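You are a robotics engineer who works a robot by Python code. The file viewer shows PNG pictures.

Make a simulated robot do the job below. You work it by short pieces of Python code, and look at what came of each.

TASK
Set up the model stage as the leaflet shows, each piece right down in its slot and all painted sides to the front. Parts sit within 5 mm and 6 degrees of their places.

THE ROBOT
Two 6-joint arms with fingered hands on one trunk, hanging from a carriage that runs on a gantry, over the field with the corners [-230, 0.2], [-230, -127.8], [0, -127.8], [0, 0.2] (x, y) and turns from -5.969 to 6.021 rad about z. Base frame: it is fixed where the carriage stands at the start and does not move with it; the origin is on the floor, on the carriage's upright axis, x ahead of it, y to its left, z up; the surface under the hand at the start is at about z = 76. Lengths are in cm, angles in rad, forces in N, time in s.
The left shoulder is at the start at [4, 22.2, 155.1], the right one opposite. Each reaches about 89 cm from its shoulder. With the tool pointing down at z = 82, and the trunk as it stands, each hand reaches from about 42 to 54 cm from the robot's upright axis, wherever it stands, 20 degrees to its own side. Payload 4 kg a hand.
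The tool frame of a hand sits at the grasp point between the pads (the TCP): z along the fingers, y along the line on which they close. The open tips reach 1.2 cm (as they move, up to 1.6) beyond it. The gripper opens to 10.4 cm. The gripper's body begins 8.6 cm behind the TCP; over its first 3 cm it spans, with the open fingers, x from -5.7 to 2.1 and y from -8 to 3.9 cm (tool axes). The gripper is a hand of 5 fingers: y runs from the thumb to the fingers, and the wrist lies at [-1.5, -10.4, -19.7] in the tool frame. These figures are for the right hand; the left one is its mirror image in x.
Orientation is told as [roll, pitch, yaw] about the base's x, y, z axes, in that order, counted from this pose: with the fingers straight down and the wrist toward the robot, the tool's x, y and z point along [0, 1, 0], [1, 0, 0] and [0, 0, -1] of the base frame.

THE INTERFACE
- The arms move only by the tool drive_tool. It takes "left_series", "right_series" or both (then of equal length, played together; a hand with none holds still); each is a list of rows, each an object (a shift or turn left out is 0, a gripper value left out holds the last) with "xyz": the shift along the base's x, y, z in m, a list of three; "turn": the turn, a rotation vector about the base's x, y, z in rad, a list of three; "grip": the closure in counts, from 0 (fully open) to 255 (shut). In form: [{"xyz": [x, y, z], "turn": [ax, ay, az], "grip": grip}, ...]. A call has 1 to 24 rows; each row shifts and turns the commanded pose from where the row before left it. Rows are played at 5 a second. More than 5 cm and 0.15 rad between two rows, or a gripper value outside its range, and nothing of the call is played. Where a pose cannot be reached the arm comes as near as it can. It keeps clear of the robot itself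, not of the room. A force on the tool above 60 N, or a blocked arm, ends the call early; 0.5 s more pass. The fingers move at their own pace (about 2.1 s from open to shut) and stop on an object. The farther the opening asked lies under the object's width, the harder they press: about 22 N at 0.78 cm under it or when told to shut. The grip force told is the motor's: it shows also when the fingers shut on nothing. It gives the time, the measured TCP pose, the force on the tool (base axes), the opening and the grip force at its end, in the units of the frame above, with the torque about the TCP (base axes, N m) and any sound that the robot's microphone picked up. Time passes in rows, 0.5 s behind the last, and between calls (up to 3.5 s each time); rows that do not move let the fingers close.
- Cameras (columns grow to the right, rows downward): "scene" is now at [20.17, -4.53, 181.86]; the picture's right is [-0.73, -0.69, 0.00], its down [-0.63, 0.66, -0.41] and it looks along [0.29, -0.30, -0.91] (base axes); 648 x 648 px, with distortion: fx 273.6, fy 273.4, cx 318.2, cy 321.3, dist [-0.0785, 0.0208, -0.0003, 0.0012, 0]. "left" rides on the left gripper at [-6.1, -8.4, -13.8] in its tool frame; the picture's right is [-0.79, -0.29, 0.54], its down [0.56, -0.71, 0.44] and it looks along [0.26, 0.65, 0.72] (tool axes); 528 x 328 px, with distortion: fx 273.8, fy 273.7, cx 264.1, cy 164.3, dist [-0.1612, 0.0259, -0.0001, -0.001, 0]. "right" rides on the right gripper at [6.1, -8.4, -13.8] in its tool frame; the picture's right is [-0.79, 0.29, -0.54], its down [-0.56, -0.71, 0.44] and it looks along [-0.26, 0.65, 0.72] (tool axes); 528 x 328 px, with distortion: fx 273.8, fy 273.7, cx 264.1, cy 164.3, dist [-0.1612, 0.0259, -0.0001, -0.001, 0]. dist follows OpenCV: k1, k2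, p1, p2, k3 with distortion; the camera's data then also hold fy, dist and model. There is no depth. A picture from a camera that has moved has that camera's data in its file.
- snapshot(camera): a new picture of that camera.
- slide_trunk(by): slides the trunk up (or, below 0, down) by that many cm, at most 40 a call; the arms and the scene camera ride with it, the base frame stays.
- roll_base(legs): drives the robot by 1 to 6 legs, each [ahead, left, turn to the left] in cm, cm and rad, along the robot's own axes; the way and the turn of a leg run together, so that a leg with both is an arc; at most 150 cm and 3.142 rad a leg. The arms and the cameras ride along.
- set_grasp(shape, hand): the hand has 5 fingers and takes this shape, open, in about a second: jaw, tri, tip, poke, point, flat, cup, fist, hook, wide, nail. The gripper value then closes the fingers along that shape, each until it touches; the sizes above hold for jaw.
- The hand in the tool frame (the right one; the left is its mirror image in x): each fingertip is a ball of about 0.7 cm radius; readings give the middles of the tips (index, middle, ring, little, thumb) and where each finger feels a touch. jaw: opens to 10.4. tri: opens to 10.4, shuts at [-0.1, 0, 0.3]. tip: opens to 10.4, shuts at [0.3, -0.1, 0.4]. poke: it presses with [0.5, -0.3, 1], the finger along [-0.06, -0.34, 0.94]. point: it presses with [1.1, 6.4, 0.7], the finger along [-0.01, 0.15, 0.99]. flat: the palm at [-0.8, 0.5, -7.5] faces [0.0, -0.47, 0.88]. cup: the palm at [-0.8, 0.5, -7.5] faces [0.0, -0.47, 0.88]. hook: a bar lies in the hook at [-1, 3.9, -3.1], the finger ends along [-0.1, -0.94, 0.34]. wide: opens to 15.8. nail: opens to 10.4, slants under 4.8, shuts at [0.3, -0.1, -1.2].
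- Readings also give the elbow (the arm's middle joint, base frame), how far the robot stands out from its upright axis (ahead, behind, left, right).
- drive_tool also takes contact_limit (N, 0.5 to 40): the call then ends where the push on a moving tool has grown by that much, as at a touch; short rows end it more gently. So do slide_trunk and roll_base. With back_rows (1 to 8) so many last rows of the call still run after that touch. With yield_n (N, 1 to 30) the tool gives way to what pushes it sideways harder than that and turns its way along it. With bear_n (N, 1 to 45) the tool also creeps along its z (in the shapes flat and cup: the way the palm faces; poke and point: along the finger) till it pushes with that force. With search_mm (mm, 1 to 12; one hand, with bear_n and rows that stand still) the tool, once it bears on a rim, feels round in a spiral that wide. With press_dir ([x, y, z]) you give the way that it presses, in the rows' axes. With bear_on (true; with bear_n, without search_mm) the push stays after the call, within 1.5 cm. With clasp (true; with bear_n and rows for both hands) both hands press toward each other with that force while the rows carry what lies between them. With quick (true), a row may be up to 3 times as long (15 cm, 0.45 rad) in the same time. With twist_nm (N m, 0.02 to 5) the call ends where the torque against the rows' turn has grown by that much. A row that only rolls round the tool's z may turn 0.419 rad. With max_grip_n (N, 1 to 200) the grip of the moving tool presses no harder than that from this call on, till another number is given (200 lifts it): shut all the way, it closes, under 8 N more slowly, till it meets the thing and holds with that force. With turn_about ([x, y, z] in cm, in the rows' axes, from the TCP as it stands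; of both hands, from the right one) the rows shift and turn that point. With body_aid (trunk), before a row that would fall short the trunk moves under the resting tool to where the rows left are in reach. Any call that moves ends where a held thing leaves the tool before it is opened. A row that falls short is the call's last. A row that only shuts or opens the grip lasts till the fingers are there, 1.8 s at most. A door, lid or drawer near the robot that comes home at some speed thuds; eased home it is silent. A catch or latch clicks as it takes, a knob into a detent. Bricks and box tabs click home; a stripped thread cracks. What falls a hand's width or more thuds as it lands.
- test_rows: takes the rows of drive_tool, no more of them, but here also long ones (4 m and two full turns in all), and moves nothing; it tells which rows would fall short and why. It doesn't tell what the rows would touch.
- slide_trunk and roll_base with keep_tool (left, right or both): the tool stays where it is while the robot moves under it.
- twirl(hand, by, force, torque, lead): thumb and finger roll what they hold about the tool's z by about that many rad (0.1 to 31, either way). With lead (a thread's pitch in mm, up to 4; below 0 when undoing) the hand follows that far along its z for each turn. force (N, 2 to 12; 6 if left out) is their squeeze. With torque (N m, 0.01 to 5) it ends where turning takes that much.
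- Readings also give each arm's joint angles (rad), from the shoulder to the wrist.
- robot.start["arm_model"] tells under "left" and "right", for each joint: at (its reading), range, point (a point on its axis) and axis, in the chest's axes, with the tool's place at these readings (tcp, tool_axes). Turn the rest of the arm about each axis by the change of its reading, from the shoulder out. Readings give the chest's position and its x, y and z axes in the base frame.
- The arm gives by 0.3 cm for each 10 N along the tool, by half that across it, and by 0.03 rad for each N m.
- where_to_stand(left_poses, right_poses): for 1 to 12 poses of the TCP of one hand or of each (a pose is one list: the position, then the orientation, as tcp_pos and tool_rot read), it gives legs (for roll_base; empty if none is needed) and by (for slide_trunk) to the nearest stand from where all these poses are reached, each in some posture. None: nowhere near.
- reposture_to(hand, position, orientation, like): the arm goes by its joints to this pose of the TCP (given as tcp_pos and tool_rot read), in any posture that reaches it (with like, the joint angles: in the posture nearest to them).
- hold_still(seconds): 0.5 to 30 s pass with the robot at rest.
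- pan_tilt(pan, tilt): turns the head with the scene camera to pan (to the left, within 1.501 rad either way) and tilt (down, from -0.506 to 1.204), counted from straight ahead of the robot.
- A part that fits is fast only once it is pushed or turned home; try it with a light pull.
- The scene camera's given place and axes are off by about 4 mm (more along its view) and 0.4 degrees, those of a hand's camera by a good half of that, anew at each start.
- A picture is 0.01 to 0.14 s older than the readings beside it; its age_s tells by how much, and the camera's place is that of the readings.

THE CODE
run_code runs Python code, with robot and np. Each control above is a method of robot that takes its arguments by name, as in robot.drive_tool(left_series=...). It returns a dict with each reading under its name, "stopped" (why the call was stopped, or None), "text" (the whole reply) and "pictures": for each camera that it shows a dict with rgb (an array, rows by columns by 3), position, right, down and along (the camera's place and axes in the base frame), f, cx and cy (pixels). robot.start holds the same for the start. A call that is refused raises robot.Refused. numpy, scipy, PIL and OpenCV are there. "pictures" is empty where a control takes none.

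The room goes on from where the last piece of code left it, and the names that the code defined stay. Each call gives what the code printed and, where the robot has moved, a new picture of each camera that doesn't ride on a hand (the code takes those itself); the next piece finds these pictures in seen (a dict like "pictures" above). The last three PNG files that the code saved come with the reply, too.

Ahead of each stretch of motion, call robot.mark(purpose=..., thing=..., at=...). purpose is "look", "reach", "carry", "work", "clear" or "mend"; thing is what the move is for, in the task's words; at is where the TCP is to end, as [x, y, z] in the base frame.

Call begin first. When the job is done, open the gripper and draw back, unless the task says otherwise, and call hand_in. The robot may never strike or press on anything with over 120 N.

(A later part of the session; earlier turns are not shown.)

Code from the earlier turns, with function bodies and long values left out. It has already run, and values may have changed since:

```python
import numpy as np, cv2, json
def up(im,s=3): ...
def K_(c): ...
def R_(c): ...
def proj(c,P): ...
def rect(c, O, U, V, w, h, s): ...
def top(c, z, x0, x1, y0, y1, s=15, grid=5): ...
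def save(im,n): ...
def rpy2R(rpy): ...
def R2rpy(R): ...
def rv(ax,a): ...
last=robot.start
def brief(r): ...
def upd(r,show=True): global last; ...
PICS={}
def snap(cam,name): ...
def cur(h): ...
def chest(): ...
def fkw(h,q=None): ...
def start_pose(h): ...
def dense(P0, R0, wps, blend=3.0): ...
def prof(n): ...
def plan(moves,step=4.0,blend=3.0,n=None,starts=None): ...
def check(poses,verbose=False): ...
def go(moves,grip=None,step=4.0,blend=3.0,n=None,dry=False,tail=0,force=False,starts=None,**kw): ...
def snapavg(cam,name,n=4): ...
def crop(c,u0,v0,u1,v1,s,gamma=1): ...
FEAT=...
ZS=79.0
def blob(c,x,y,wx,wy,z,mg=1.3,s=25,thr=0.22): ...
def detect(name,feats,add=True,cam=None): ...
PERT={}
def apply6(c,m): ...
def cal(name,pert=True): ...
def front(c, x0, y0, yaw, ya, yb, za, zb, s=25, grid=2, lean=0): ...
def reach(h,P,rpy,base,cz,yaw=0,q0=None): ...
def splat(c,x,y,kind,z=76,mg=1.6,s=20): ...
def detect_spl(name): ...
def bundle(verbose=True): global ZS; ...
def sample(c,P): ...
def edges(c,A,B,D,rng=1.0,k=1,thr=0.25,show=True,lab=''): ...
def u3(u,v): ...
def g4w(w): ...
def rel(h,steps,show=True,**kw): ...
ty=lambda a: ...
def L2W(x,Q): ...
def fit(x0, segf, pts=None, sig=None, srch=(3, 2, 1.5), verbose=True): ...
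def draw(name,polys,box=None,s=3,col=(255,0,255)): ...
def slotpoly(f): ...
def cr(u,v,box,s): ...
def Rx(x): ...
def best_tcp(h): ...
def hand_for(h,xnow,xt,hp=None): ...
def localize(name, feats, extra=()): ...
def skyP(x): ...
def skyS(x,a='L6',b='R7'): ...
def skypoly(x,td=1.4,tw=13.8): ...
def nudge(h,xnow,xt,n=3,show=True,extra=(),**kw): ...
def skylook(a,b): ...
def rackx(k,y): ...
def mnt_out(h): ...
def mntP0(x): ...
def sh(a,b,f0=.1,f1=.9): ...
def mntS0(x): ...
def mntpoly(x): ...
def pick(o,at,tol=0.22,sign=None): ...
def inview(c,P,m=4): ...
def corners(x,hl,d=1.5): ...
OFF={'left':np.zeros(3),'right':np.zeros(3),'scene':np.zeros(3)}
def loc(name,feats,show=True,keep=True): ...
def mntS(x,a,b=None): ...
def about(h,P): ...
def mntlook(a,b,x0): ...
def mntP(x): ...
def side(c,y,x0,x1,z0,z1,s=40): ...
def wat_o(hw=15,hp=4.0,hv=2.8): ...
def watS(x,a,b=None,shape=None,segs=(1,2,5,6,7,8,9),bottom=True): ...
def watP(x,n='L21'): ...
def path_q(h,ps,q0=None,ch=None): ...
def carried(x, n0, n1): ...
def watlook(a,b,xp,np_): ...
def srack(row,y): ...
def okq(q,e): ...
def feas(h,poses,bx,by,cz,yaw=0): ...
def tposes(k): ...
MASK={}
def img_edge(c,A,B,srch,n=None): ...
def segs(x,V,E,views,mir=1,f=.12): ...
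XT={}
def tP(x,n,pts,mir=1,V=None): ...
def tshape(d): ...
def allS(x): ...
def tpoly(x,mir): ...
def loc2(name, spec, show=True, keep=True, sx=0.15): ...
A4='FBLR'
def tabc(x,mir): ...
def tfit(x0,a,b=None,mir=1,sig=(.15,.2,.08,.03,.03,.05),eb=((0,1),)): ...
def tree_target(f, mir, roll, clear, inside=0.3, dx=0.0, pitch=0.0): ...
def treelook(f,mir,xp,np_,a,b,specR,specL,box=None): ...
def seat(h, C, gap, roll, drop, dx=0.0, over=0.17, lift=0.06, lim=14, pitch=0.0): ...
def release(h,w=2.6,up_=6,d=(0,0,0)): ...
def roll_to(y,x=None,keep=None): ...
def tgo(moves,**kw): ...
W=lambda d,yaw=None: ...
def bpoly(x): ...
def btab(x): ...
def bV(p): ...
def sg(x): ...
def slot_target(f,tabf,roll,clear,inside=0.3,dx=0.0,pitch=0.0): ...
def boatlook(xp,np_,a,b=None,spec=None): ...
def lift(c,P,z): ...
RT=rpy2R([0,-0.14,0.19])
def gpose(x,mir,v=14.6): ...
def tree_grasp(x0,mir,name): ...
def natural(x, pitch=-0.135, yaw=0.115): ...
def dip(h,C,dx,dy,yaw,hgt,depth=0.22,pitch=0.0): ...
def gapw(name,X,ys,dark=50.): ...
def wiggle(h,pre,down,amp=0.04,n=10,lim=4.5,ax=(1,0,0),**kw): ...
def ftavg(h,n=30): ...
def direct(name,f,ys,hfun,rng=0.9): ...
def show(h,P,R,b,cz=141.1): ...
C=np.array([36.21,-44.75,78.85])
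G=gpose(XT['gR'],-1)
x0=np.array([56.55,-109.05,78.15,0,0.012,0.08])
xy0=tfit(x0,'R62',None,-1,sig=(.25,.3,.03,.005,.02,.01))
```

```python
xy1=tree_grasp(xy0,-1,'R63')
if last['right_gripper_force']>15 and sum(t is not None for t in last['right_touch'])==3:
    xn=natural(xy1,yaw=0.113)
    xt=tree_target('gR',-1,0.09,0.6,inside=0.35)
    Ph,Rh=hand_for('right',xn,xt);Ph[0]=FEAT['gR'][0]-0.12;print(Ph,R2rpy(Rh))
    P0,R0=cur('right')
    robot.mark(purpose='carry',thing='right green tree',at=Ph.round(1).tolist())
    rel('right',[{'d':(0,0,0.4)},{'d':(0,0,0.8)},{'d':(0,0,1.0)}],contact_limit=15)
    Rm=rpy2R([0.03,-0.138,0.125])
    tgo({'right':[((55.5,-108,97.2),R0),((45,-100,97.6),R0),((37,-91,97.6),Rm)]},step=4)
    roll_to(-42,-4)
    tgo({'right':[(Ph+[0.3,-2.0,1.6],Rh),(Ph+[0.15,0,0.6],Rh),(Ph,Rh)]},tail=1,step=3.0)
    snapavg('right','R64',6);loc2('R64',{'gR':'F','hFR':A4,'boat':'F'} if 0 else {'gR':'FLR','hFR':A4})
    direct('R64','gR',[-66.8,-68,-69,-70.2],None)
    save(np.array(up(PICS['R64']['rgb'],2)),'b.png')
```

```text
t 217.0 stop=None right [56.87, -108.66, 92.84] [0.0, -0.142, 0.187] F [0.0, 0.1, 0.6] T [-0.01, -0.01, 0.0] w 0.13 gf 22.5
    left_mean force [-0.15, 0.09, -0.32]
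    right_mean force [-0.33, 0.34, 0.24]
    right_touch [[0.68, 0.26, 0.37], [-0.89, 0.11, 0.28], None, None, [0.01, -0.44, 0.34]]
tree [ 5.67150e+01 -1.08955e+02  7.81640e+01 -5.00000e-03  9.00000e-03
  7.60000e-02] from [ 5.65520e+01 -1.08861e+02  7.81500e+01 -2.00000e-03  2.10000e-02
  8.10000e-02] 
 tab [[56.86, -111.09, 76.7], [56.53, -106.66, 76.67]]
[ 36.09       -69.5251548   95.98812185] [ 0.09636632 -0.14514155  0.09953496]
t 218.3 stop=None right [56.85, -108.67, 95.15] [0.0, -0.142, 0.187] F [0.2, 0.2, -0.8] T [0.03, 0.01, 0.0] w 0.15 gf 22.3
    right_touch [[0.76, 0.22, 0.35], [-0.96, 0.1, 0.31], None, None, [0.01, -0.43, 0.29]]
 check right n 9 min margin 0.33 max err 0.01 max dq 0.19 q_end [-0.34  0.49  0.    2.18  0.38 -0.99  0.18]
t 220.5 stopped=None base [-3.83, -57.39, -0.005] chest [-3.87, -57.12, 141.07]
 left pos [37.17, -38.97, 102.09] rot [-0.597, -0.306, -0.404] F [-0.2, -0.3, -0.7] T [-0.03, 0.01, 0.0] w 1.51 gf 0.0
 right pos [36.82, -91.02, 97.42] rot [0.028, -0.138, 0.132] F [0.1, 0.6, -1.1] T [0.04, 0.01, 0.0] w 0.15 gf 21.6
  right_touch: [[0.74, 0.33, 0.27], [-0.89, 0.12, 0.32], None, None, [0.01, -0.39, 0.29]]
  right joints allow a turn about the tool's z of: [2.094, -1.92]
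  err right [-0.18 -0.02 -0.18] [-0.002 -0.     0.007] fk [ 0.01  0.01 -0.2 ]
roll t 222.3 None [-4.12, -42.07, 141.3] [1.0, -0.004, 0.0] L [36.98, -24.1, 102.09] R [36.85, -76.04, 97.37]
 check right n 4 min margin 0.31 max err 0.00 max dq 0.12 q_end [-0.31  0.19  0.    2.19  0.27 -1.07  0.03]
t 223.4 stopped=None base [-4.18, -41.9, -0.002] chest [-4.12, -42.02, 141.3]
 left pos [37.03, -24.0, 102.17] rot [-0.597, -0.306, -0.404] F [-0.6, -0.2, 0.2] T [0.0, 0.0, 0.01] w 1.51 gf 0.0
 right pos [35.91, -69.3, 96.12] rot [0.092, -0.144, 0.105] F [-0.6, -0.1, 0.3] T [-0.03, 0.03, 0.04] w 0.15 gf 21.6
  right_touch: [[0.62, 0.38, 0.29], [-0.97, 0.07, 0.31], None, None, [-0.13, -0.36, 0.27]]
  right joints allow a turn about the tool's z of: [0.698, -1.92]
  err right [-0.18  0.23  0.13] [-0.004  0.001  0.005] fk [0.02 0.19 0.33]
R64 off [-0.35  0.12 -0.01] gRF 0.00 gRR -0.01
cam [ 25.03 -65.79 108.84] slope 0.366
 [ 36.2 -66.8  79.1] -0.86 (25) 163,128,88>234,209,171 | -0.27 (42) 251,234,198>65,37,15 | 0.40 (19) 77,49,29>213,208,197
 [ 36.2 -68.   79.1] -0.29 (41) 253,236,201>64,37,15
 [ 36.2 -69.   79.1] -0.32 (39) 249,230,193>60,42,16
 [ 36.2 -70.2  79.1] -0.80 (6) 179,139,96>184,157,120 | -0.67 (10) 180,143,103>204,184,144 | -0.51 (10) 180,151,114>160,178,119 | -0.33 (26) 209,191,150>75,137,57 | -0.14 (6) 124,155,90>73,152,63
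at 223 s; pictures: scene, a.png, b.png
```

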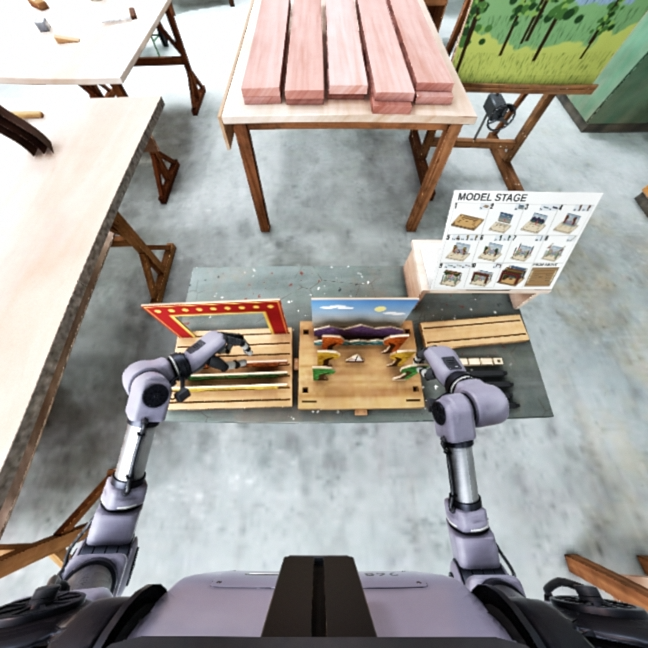

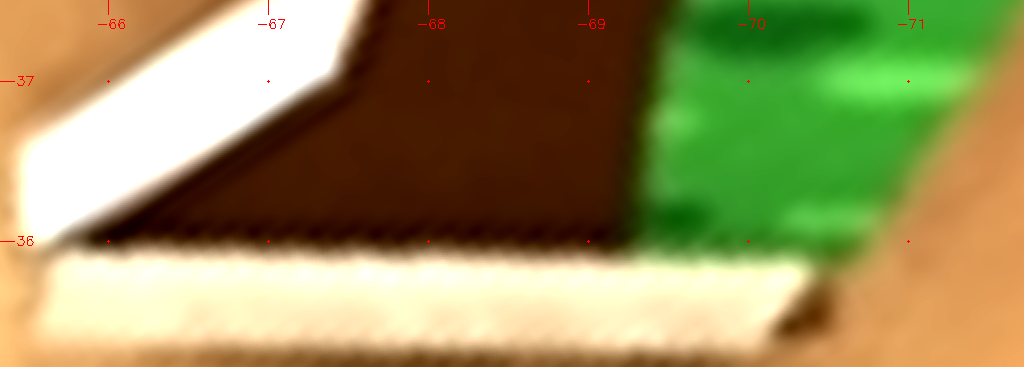

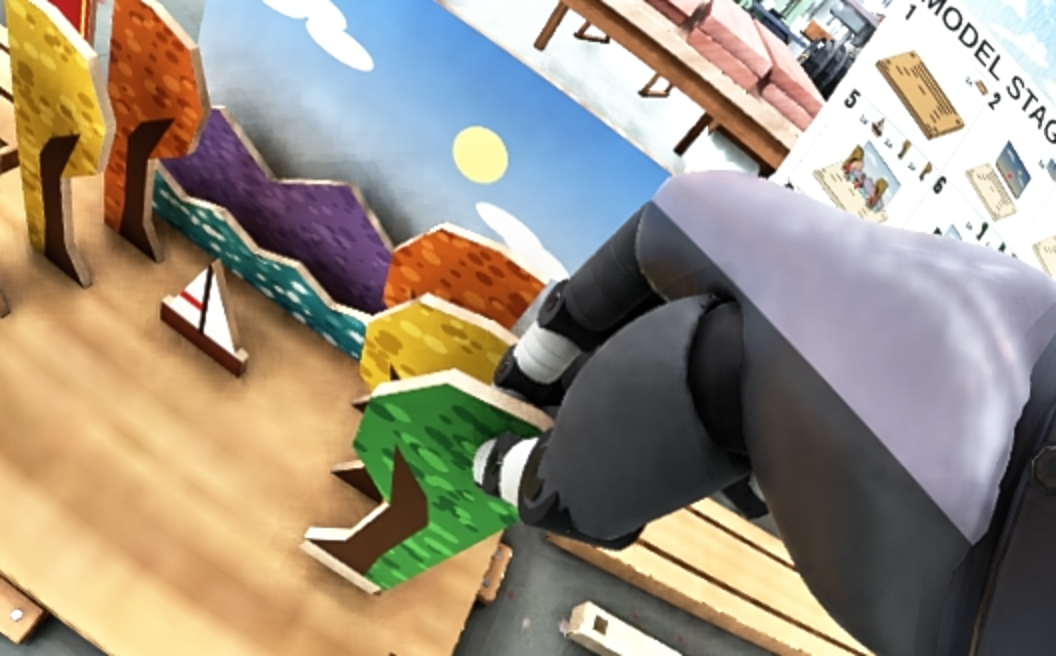

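```python
print(OFF)
OFF['right'][:2]=[0.0,0.03];PERT['R64']=np.r_[R_(PICS['R64'])@np.array([0.1,0.03,-0.05]),0,0,0]
c=cal('R64')
edges(c,[41.93,-52,ZS],[41.93,-56.5,ZS],[1,0,0],0.7,k=2,thr=.3,lab='boat')
direct('R64','gR',[-66.8,-68,-69,-70.2],None)
save(top(c,ZS,33,46,-74,-50,42,grid=1),'b.png')
```

```text
{'left': array([0.08917318, 0.0872021 , 0.        ]), 'right': array([-0.16632722,  0.05342136,  0.        ]), 'scene': array([0., 0., 0.])}
boat [ 41.9 -53.1  79.1] 0.02 (13) 130,93,63>57,18,3
boat [ 41.9 -55.4  79.1] -0.00 (12) 123,87,57>60,19,4
cam [ 25.48 -65.87 108.8 ] slope 0.351
 [ 36.2 -66.8  79.1] -0.42 (24) 163,120,77>235,210,172 | 0.17 (42) 252,236,200>65,37,16 | 0.81 (20) 79,52,33>194,184,171
 [ 36.2 -68.   79.1] -0.44 (32) 118,85,49>231,207,170 | -0.04 (6) 235,212,175>198,177,148 | 0.15 (42) 252,236,201>64,37,15
 [ 36.2 -69.   79.1] -0.45 (25) 130,96,58>227,202,165 | 0.13 (40) 248,229,192>61,37,14
 [ 36.2 -70.2  79.1] -0.47 (9) 166,122,76>177,147,110 | -0.23 (10) 185,150,110>218,200,161 | -0.06 (10) 194,167,131>168,186,129 | 0.11 (29) 227,214,172>73,137,57 | 0.30 (5) 129,159,96>71,150,62
at 223 s; pictures: a.png, b.png
```

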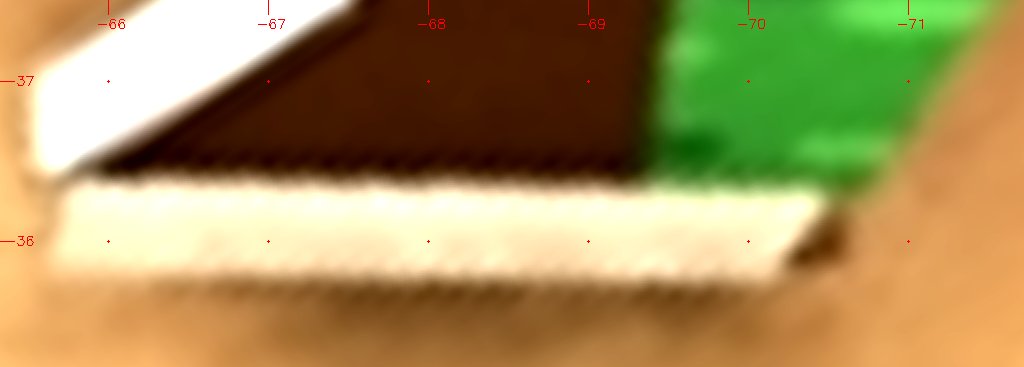

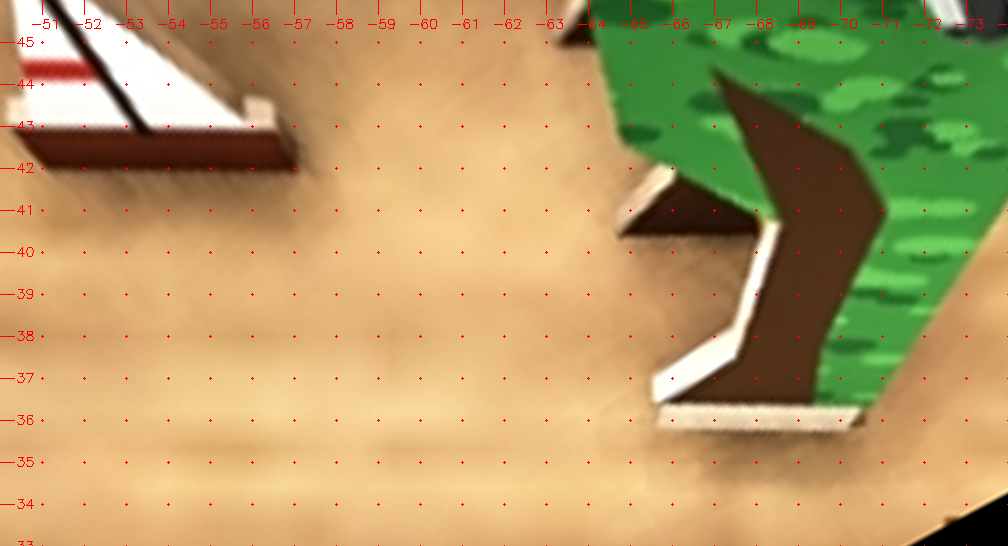

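```python
C=np.array([35.87,-70.25,79.64])
rel('right',[{'d':(0.175,-0.1,-0.14),'t':(0,0,-0.008)}]*2+[{}],turn_about=about('right',C))
def regboat(n,y0=0.03):
    PERT[n]=np.zeros(6)
    for i in range(2):
        o=edges(cal(n),[41.93,-52,ZS],[41.93,-56.5,ZS],[1,0,0],0.5,thr=.3,show=False)[0];a=max(o,key=lambda e:e[1] if e[3][0]<80 and e[2][0]>90 else 0)[0]
        PERT[n][:3]+=R_(PICS[n])@np.array([-a,0,0])
snapavg('right','R65',6);regboat('R65')
direct('R65','gR',[-66.8,-68,-69,-70.2],None)
```

```text
t 224.2 stop=None right [36.31, -69.68, 95.72] [0.099, -0.145, 0.083] F [0.6, -0.5, -0.3] T [0.03, 0.0, 0.01] w 0.15 gf 22.1
    right_touch [[0.56, 0.35, 0.32], [-1.08, 0.09, 0.31], None, None, [-0.01, -0.45, 0.3]]
cam [ 25.8  -66.12 108.65] slope 0.342
 [ 36.2 -66.8  79.1] -0.43 (28) 173,131,88>102,73,43 | -0.25 (35) 100,68,36>213,185,149 | 0.17 (6) 219,193,154>190,165,136 | 0.37 (41) 246,223,187>58,30,12
 [ 36.2 -68.   79.1] -0.45 (20) 128,95,60>125,100,72 | -0.28 (40) 78,52,25>209,182,148 | 0.13 (7) 216,189,153>181,156,127 | 0.32 (40) 243,220,185>60,33,12
 [ 36.2 -69.   79.1] -0.45 (25) 138,105,68>151,127,98 | -0.30 (42) 104,77,47>211,184,150 | 0.09 (7) 213,186,150>200,175,145 | 0.28 (38) 239,214,179>61,33,13
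 [ 36.2 -70.2  79.1] -0.46 (26) 150,112,71>140,115,87 | -0.31 (39) 123,92,59>205,180,146 | 0.24 (28) 232,216,175>63,121,48
at 224 s; pictures: scene, a.png
```

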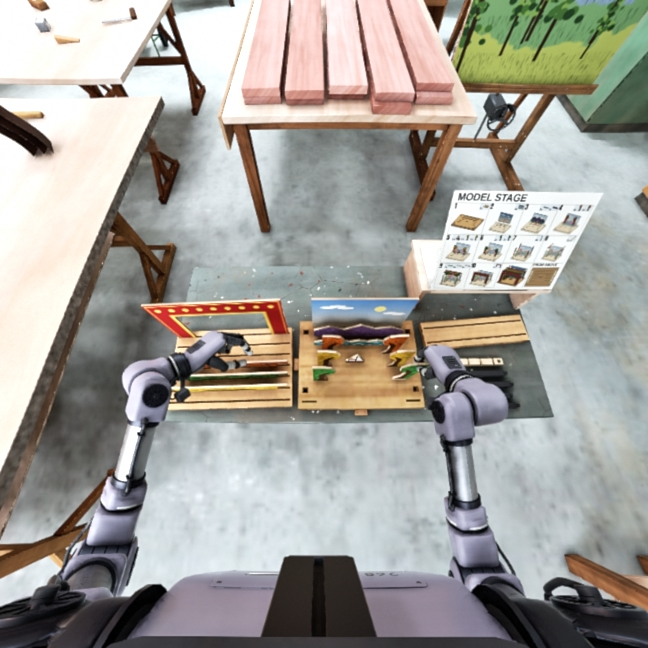

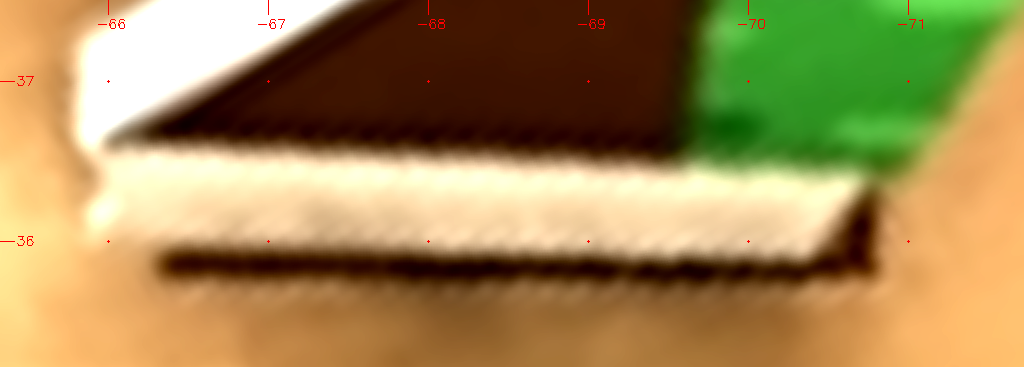

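```python
wiggle('right',[{'d':(0,-0.08,-0.08)}],0.44,amp=0.05,n=7)
snapavg('right','R66',6);regboat('R66')
direct('R66','gR',[-66.8,-68,-69,-70.2],None)
```

```text
t 226.4 stop=None right [36.4, -69.67, 95.21] [0.099, -0.146, 0.085] F [0.7, -0.2, 0.1] T [0.0, 0.01, -0.03] w 0.15 gf 22.4
    left_mean force [0.07, 0.04, 0.15]
    right_mean force [0.3, -0.19, -0.57]
    right_touch [[0.58, 0.31, 0.28], [-0.97, 0.12, 0.28], None, None, [-0.08, -0.46, 0.33]]
cam [ 25.84 -66.15 108.11] slope 0.347
 [ 36.2 -66.8  79.1] -0.41 (22) 158,118,76>147,122,94 | -0.27 (35) 135,103,69>202,176,143 | 0.09 (7) 204,178,144>197,171,142 | 0.29 (40) 233,208,173>52,26,7 | 0.77 (25) 82,56,37>243,237,219
 [ 36.2 -68.   79.1] -0.44 (12) 138,103,64>172,147,116 | -0.31 (34) 119,88,55>209,184,150 | 0.05 (7) 212,187,152>175,150,122 | 0.24 (39) 237,212,178>56,30,10
 [ 36.2 -69.   79.1] -0.34 (22) 128,96,60>201,175,141 | 0.01 (7) 203,178,143>170,146,118 | 0.20 (39) 230,205,171>56,30,11
 [ 36.2 -70.2  79.1] -0.36 (14) 140,103,63>206,181,147 | -0.04 (6) 206,181,147>184,193,143 | 0.16 (30) 227,212,172>59,114,45
at 226 s; pictures: scene, a.png
```

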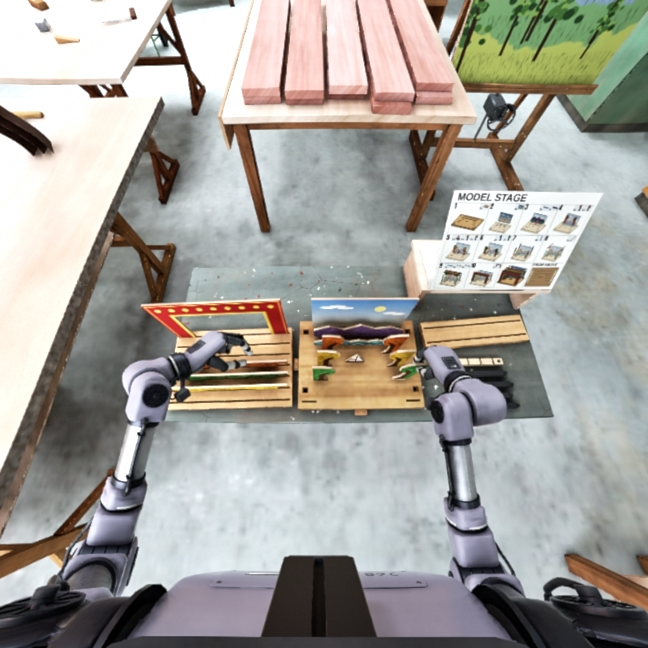

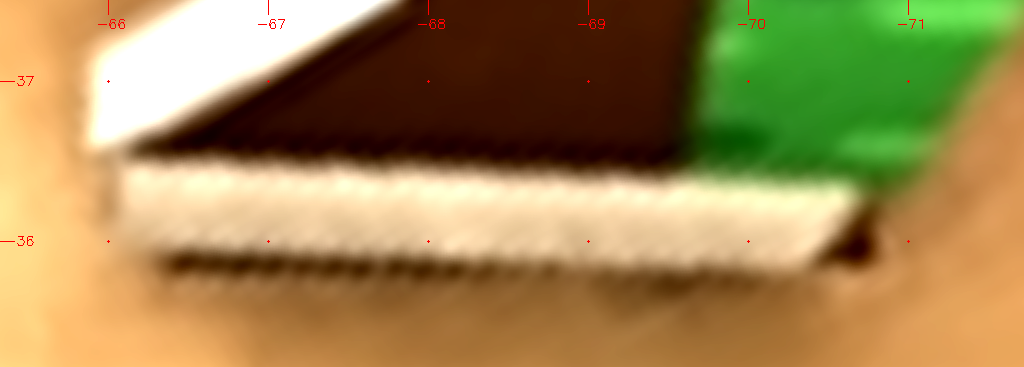

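```python
C=np.array([36.21,-70.45,78.85])
seat('right',C,0.33,0.092,1.5,lim=12)
snapavg('right','R67',3);regboat('R67')
direct('R67','gR',[-66.8,-69],None)
```

```text
t 228.8 stop=None right [36.35, -68.48, 93.79] [0.003, -0.138, 0.099] F [0.2, 0.3, 2.9] T [0.02, 0.0, 0.0] w 0.09 gf 22.3
    left_mean force [0.43, 0.0, 0.49]
    right_mean force [-0.04, 0.19, 2.29]
    right_touch [[0.57, 0.24, 0.29], [-0.98, 0.2, 0.28], None, None, [-0.1, -0.36, 0.32]]
cam [ 25.95 -63.84 106.07] slope 0.369
 [ 36.2 -66.8  79.1] -0.64 (5) 198,150,98>166,127,85 | -0.32 (27) 166,127,85>51,34,18 | -0.04 (20) 40,22,5>212,191,163 | 0.71 (11) 233,200,163>155,115,77
 [ 36.2 -69.   79.1] -0.56 (3) 129,97,59>110,84,58 | -0.30 (16) 111,84,54>38,18,6
at 229 s; pictures: scene, a.png
```

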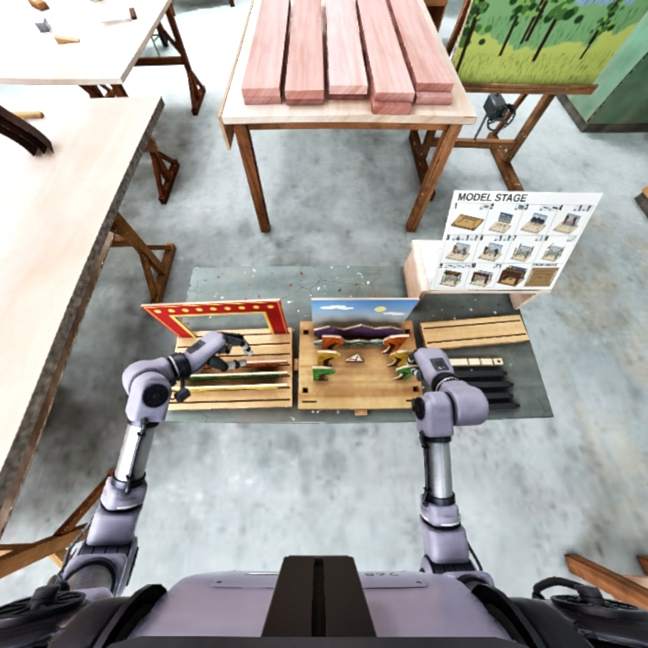

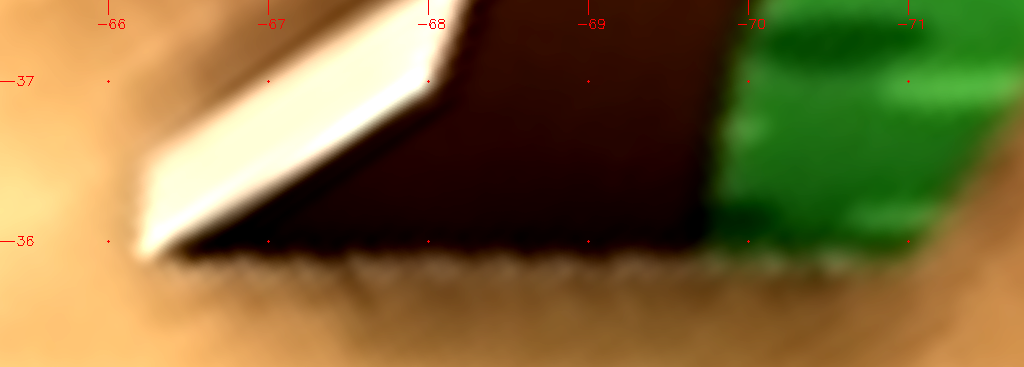

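```python
robot.mark(purpose='clear',thing='right green tree',at=[36.1,-68.5,98.8])
release('right',2.2,5.2,d=(-0.2,0,0))
print(last['right_fingertips'],last['left_fingertips'])
for j in robot.start['arm_model']['right']['joints'] if 'joints' in robot.start['arm_model']['right'] else robot.start['arm_model']['right']: print(j)
snapavg('scene','S3',4);snapavg('right','R68',3);snapavg('left','L37',3)
def views(P,names=None):
    o=[]
    for n in (names or PICS):
        c=cal(n);uv=proj(c,P);H,W=c['rgb'].shape[:2]
        if 5<uv[0]<W-5 and 5<uv[1]<H-5 and not(c['cam']!='scene' and MASK.get(c['cam']) is not None and MASK[c['cam']][int(uv[1]),int(uv[0])]):o.append((round(float(np.linalg.norm(c['position']-P)),1),n))
    return sorted(o)
for P in [(38,-85,77.5),(38,-105,77.5),(30,-85,77.5),(30,-105,77.5)]:print(P,views(np.array(P,float))[:10])
save(top(cal('S3'),77.5,22,48,-114,-78,28,grid=2),'a.png')
```

```text
t 231.3 stop=None right [36.14, -68.64, 98.9] [0.003, -0.138, 0.099] F [0.1, 0.0, -0.2] T [-0.04, 0.01, -0.02] w 2.13 gf 0.0
[[0.71, 1.78, 0.4], [-1.05, 1.82, 0.33], [-2.62, -0.7, -5.6], [-4.16, -0.87, -6.24], [0.01, -1.89, 0.3]] [[-0.72, 1.27, 0.32], [0.96, 1.29, 0.38], [2.61, -0.71, -5.53], [4.21, -1.01, -6.19], [-0.01, -1.37, 0.13]]
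at
range
point
axis
slides
tcp
tool_axes
(38, -85, 77.5) [(49.3, 'L26'), (49.4, 'L25'), (52.1, 'R1'), (78.4, 'L37'), (79.1, 'L32'), (79.2, 'L31'), (89.0, 'L35'), (89.0, 'L36'), (89.1, 'L33'), (89.1, 'L34')]
(38, -105, 77.5) [(46.5, 'R1'), (64.3, 'L25'), (64.3, 'L26'), (95.6, 'S2'), (96.4, 'L37'), (97.3, 'L31'), (97.3, 'L32'), (107.6, 'L34'), (107.6, 'L35'), (107.6, 'L36')]
(30, -85, 77.5) [(48.8, 'L25'), (48.8, 'L26'), (77.7, 'L37'), (78.8, 'L32'), (78.9, 'L31'), (90.9, 'S2'), (100.7, 'S3'), (105.6, 'S1'), (132.3, 'S0')]
(30, -105, 77.5) [(44.6, 'R1'), (63.9, 'L25'), (63.9, 'L26'), (94.6, 'S2'), (95.8, 'L37'), (110.1, 'S1'), (110.7, 'S3'), (145.4, 'S0')]
at 232 s; pictures: scene, a.png
```

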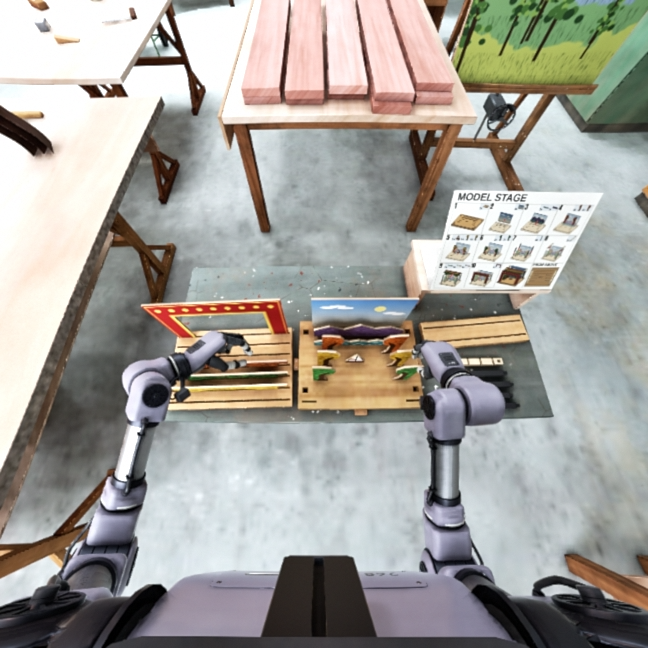

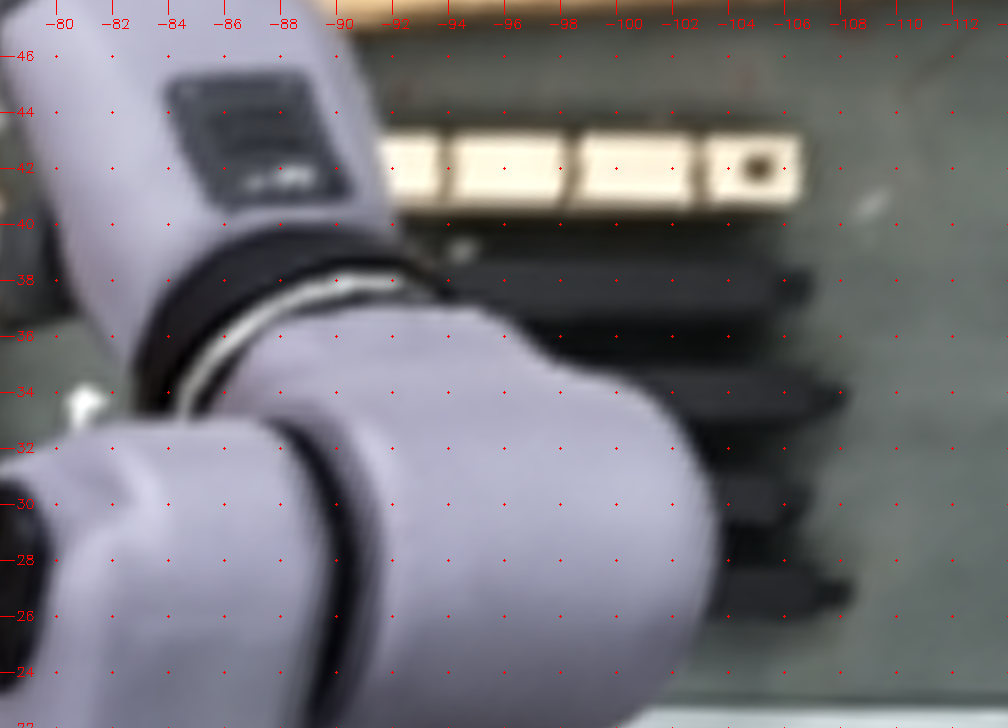

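```python
am=robot.start['arm_model']['right'];print(am['range'],robot.start['arm_model']['left']['range'])
for n,f in (('R1','a.png'),('L26','b.png')):
    im=top(cal(n),77.6,22,46,-112,-80,32,grid=2);im=(255*(im/255.)**0.6).astype(np.uint8);save(im,f);print(n,cal(n)['position'])
save((255*(np.array(up(PICS['R1']['rgb'],2))/255.)**0.7).astype(np.uint8),'c.png')
```

```text
[[-1.15192, 2.96706], [-0.40143, 2.56563], [0.0, 0.0], [0.03491, 2.51327], [-2.86234, 2.86234], [-2.00713, 2.00713], [-3.00197, 3.00197]] [[-1.15192, 2.96706], [-0.40143, 2.56563], [0.0, 0.0], [0.03491, 2.51327], [-2.86234, 2.86234], [-2.00713, 2.00713], [-3.00197, 3.00197]]
R1 [  23.52531611 -108.8144348   121.47990529]
L26 [ 30.73987743 -52.45127208 113.83915569]
at 232 s; pictures: a.png, b.png, c.png
```

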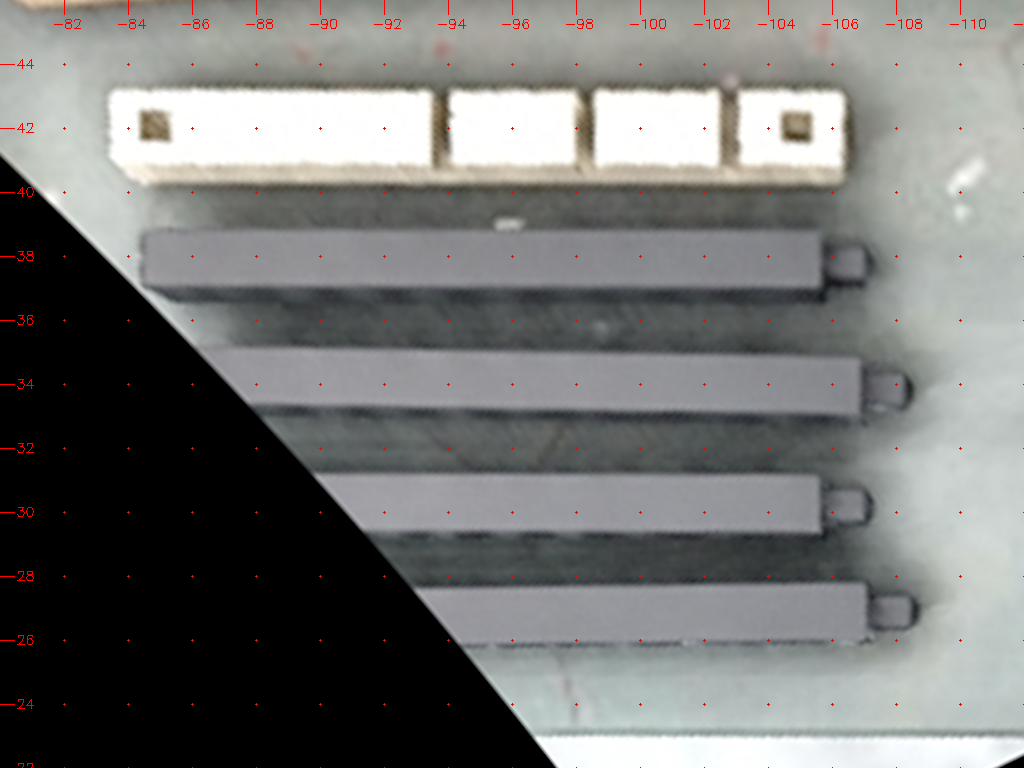

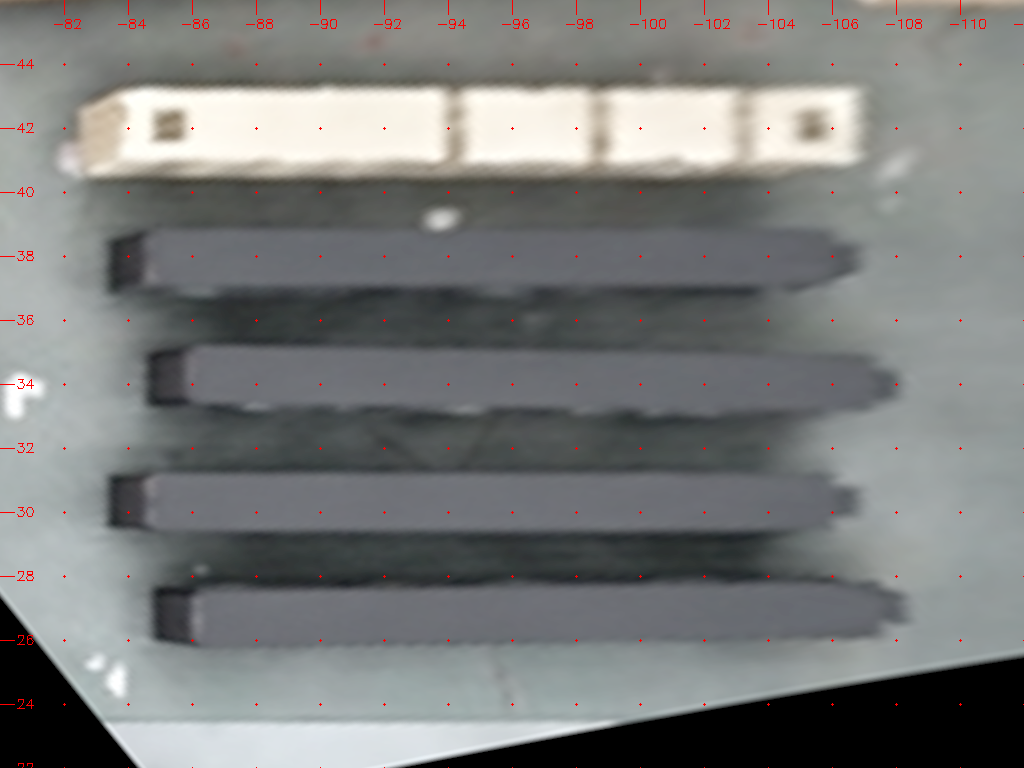

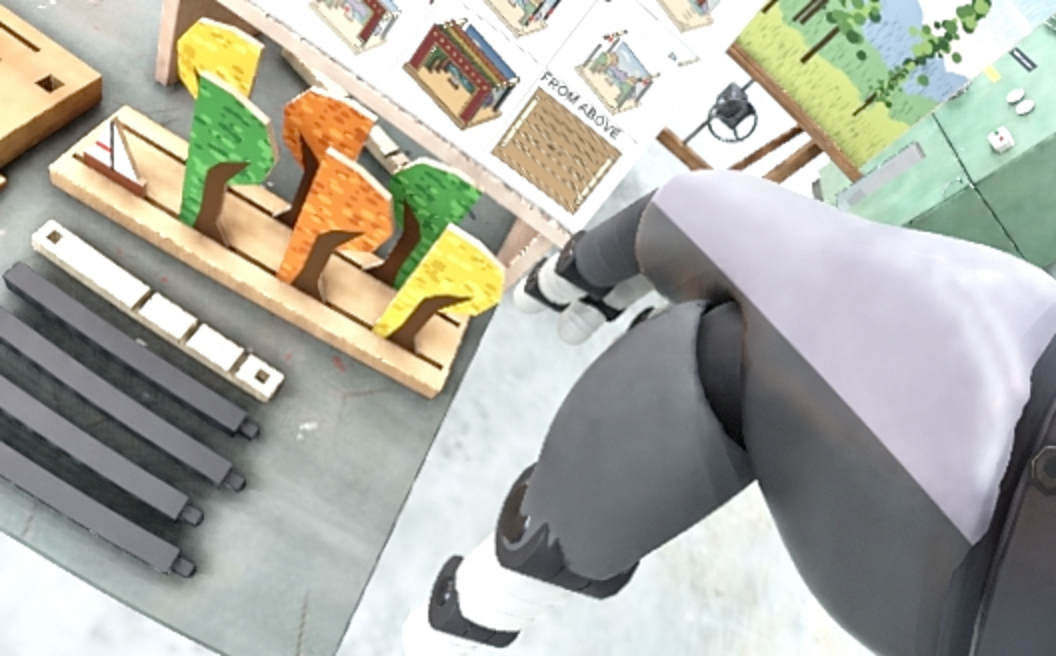

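```python
P,R=cur('right')
def toolview(n,P,R,x0=0.7,s=50):
    # plane tool x = x0 ; picture right = tool y, down = tool z
    O=P+R@np.array([x0,-8,-10]);im=rect(cal(n),O,R[:,1],R[:,2],16,13,s).copy();im=(255*(im/255.)**0.7).astype(np.uint8)
    for y in range(-8,8):
        cv2.putText(im,str(y),(int((y+8)*s)-4,12),0,.4,(255,0,255),1)
        for z in range(-10,3):cv2.circle(im,(int((y+8)*s),int((z+10)*s)),1,(255,0,255),-1)
    for z in range(-10,3):cv2.putText(im,str(z),(2,int((z+10)*s)+4),0,.4,(255,0,255),1)
    return im
save(toolview('L37',P,R),'a.png')
save(np.array(up(PICS['L37']['rgb'],2)),'b.png')
```

```text
at 232 s; pictures: a.png, b.png
```

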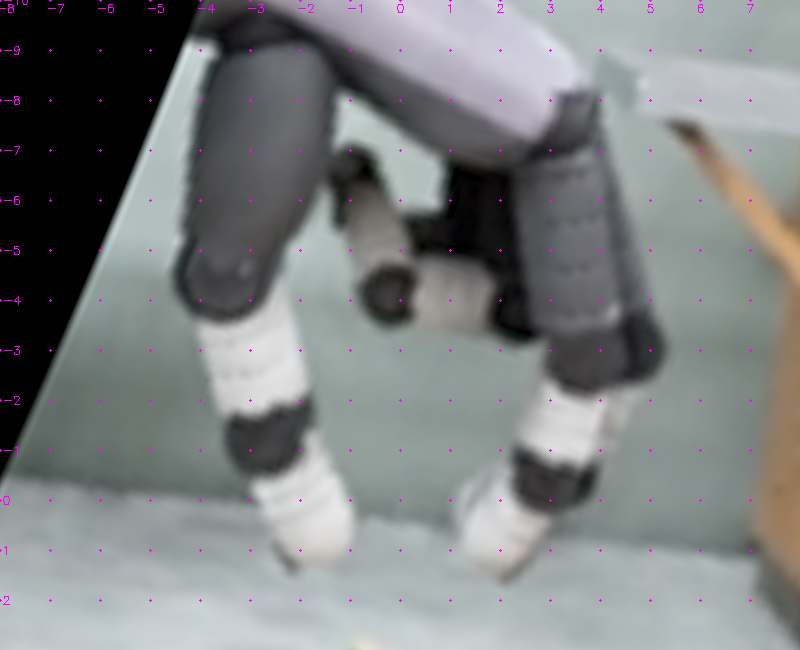

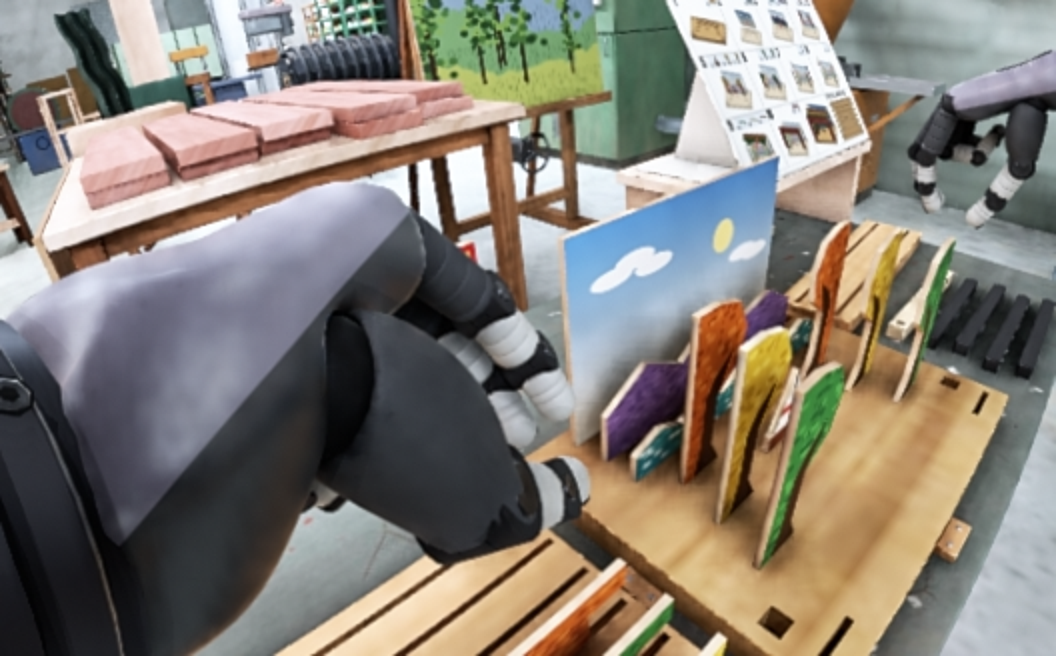

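```python
def Rpick(th,pit=-0.06,yaw=0.1): return rv([1,0,0],th)@rpy2R([0,pit,yaw])
def Rplace(Rg,psi): return rv([0,0,1],psi)@rv([1,0,0],-np.pi/2)@Rg
Rg=Rpick(0.65)
def scan(h,poses,bxs,bys,cz=141.1,q0s=([0.2,0.4,0,1.4,0.3,-1,0],),yaw=0):
    for bx in bxs:
        for by in bys:
            o=[];good=True
            for P,R in poses:
                best=None
                for q0 in q0s:
                    q,e,mg=reach(h,P,R,(bx,by),cz,yaw,q0=q0)
                    if best is None or (okq(q,e) and not okq(best[0],best[1])):best=(q,e)
                good&=okq(*best);o.append(str(best[0][[0,1,3,4,5,6]].round(2).tolist())+('' if best[1]<.3 else ' e%.1f'%best[1]))
            print((bx,by),'OK' if good else '--',*o)
print('pick');scan('right',[((27,-106.4,77.1),Rg),((38,-105,77.1),Rg)],(-4,-12,-20),(-60,-75,-90))
print('BL psi90');scan('right',[((52.8,-37.8,99),Rplace(Rg,np.pi/2))],(-4,-12,-20),(0,-15,-30))
print('BL psi0');scan('right',[((52.8,-37.8,99),Rplace(Rg,0))],(-4,-12),(0,-10))
```

```text
pick
(-4, -60) -- [-0.08, 0.71, 0.81, 2.11, -1.0, -1.16] [0.33, 0.59, 0.46, 1.85, -1.07, -1.15] e1.5
(-4, -75) OK [-0.36, 0.52, 1.45, 1.73, -0.64, -0.75] [-0.05, 0.4, 1.23, 1.5, -0.75, -0.64]
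(-4, -90) OK [-0.41, 0.12, 1.65, 1.12, -0.64, -0.49] [-0.12, 0.06, 1.42, 1.01, -0.7, -0.42]
(-12, -60) -- [0.39, 0.62, 0.27, 1.89, -1.14, -1.29] e0.7 [0.58, 0.52, 0.23, 1.73, -1.08, -1.18] e5.9
(-12, -75) OK [-0.13, 0.45, 1.28, 1.58, -0.73, -0.68] [0.26, 0.35, 0.87, 1.47, -0.81, -0.76]
(-12, -90) OK [-0.2, 0.1, 1.49, 1.06, -0.69, -0.44] [0.13, 0.06, 1.15, 1.03, -0.69, -0.47]
(-20, -60) -- [0.47, 0.57, 0.35, 1.77, -1.07, -1.15] e4.3 [0.54, 0.47, 0.49, 1.6, -1.0, -0.93] e10.3
(-20, -75) -- [0.15, 0.39, 0.99, 1.51, -0.81, -0.73] [0.53, 0.3, 0.54, 1.46, -0.8, -0.86] e2.7
(-20, -90) OK [0.04, 0.09, 1.26, 1.05, -0.71, -0.45] [0.5, 0.07, 0.59, 1.24, -0.64, -0.75]
BL psi90
(-4, 0) OK [0.17, 0.65, 1.56, 1.47, -1.08, -2.18]
(-4, -15) OK [0.14, 0.24, 1.8, 0.98, -1.18, -1.98]
(-4, -30) -- [0.15, -0.25, 1.79, 0.53, -1.25, -2.06]
(-12, 0) OK [0.49, 0.49, 1.19, 1.34, -1.2, -2.32]
(-12, -15) OK [0.39, 0.19, 1.47, 0.97, -1.18, -2.09]
(-12, -30) -- [0.38, -0.19, 1.47, 0.59, -1.15, -2.06]
(-20, 0) -- [1.09, 0.37, 0.2, 1.26, -1.16, -2.79] e1.3
(-20, -15) OK [0.69, 0.15, 0.99, 1.0, -1.1, -2.28]
(-20, -30) OK [0.67, -0.14, 1.03, 0.69, -1.0, -2.15]
BL psi0
(-4, 0) OK [0.23, -0.06, 1.44, -0.85, -0.94, -0.21]
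(-4, -10) -- [0.23, -0.29, 1.37, -1.12, -0.94, -0.12]
(-12, 0) OK [0.47, -0.04, 1.06, -0.9, -0.86, -0.08]
(-12, -10) -- [0.48, -0.22, 1.0, -1.13, -0.92, 0.04]
at 232 s; pictures: none, as the robot has not moved
```

```python
robot.mark(purpose='reach',thing='first post',at=[26.9,-106.4,77.3])
r_=robot.set_grasp(shape='tip',hand='right');upd(r_,False);print(last['right_fingertips'])
roll_to(-81,-12)
Rg=Rpick(0.65,-0.06,0.08)
tgo({'right':[((26.9,-108.3,86),Rpick(0.5,-0.06,0.08)),((26.9,-107.3,81.0),Rg)]},tail=2,step=3.5,grip={'right':g4w(2.7)})
print(last['right_fingertips'])
snapavg('right','R69',4);snapavg('left','L38',3)
def gam(im,g=0.6):return (255*(np.array(im)/255.)**g).astype(np.uint8)
save(gam(up(PICS['R69']['rgb'],2),.7),'a.png');save(gam(up(PICS['L38']['rgb'],2),.7),'b.png')
```

```text
[[1.08, 5.7, 0.24], [-1.01, -0.38, -4.49], [-2.62, -0.7, -5.6], [-4.16, -0.87, -6.24], [0.03, -5.94, 0.17]]
roll t 235.5 None [-12.02, -80.72, 141.12] [1.0, -0.0059, 0.0] L [29.35, -62.65, 102.07] R [28.34, -107.32, 98.8]
 check right n 8 min margin 0.27 max err 0.01 max dq 0.22 q_end [-0.24  0.37  0.    1.58  1.26 -0.71 -0.34]
t 237.8 stopped=None base [-12.09, -81.16, 0.002] chest [-12.03, -80.75, 141.12]
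 left pos [29.35, -62.67, 102.07] rot [-0.597, -0.306, -0.405] F [0.1, 0.1, -1.1] T [-0.04, 0.01, 0.0] w 1.51 gf 0.1
 right pos [26.76, -107.34, 81.03] rot [0.653, -0.096, 0.031] F [-1.0, -0.3, 0.1] T [0.0, -0.01, -0.03] w 2.26 gf 0.1
  left_mean force: [0.28, 0.02, -0.23]
  right_mean force: [0.07, 0.31, -0.28]
  right joints allow a turn about the tool's z of: [3.316, -1.396]
  err right [-0.14 -0.04  0.03] [0.002 0.    0.004] fk [-0.11  0.02 -0.03]
[[0.64, 1.79, 0.37], [-1.09, -0.43, -4.73], [-2.62, -0.7, -5.6], [-4.16, -0.87, -6.24], [-0.01, -2.03, 0.37]]
at 238 s; pictures: scene, a.png, b.png
```

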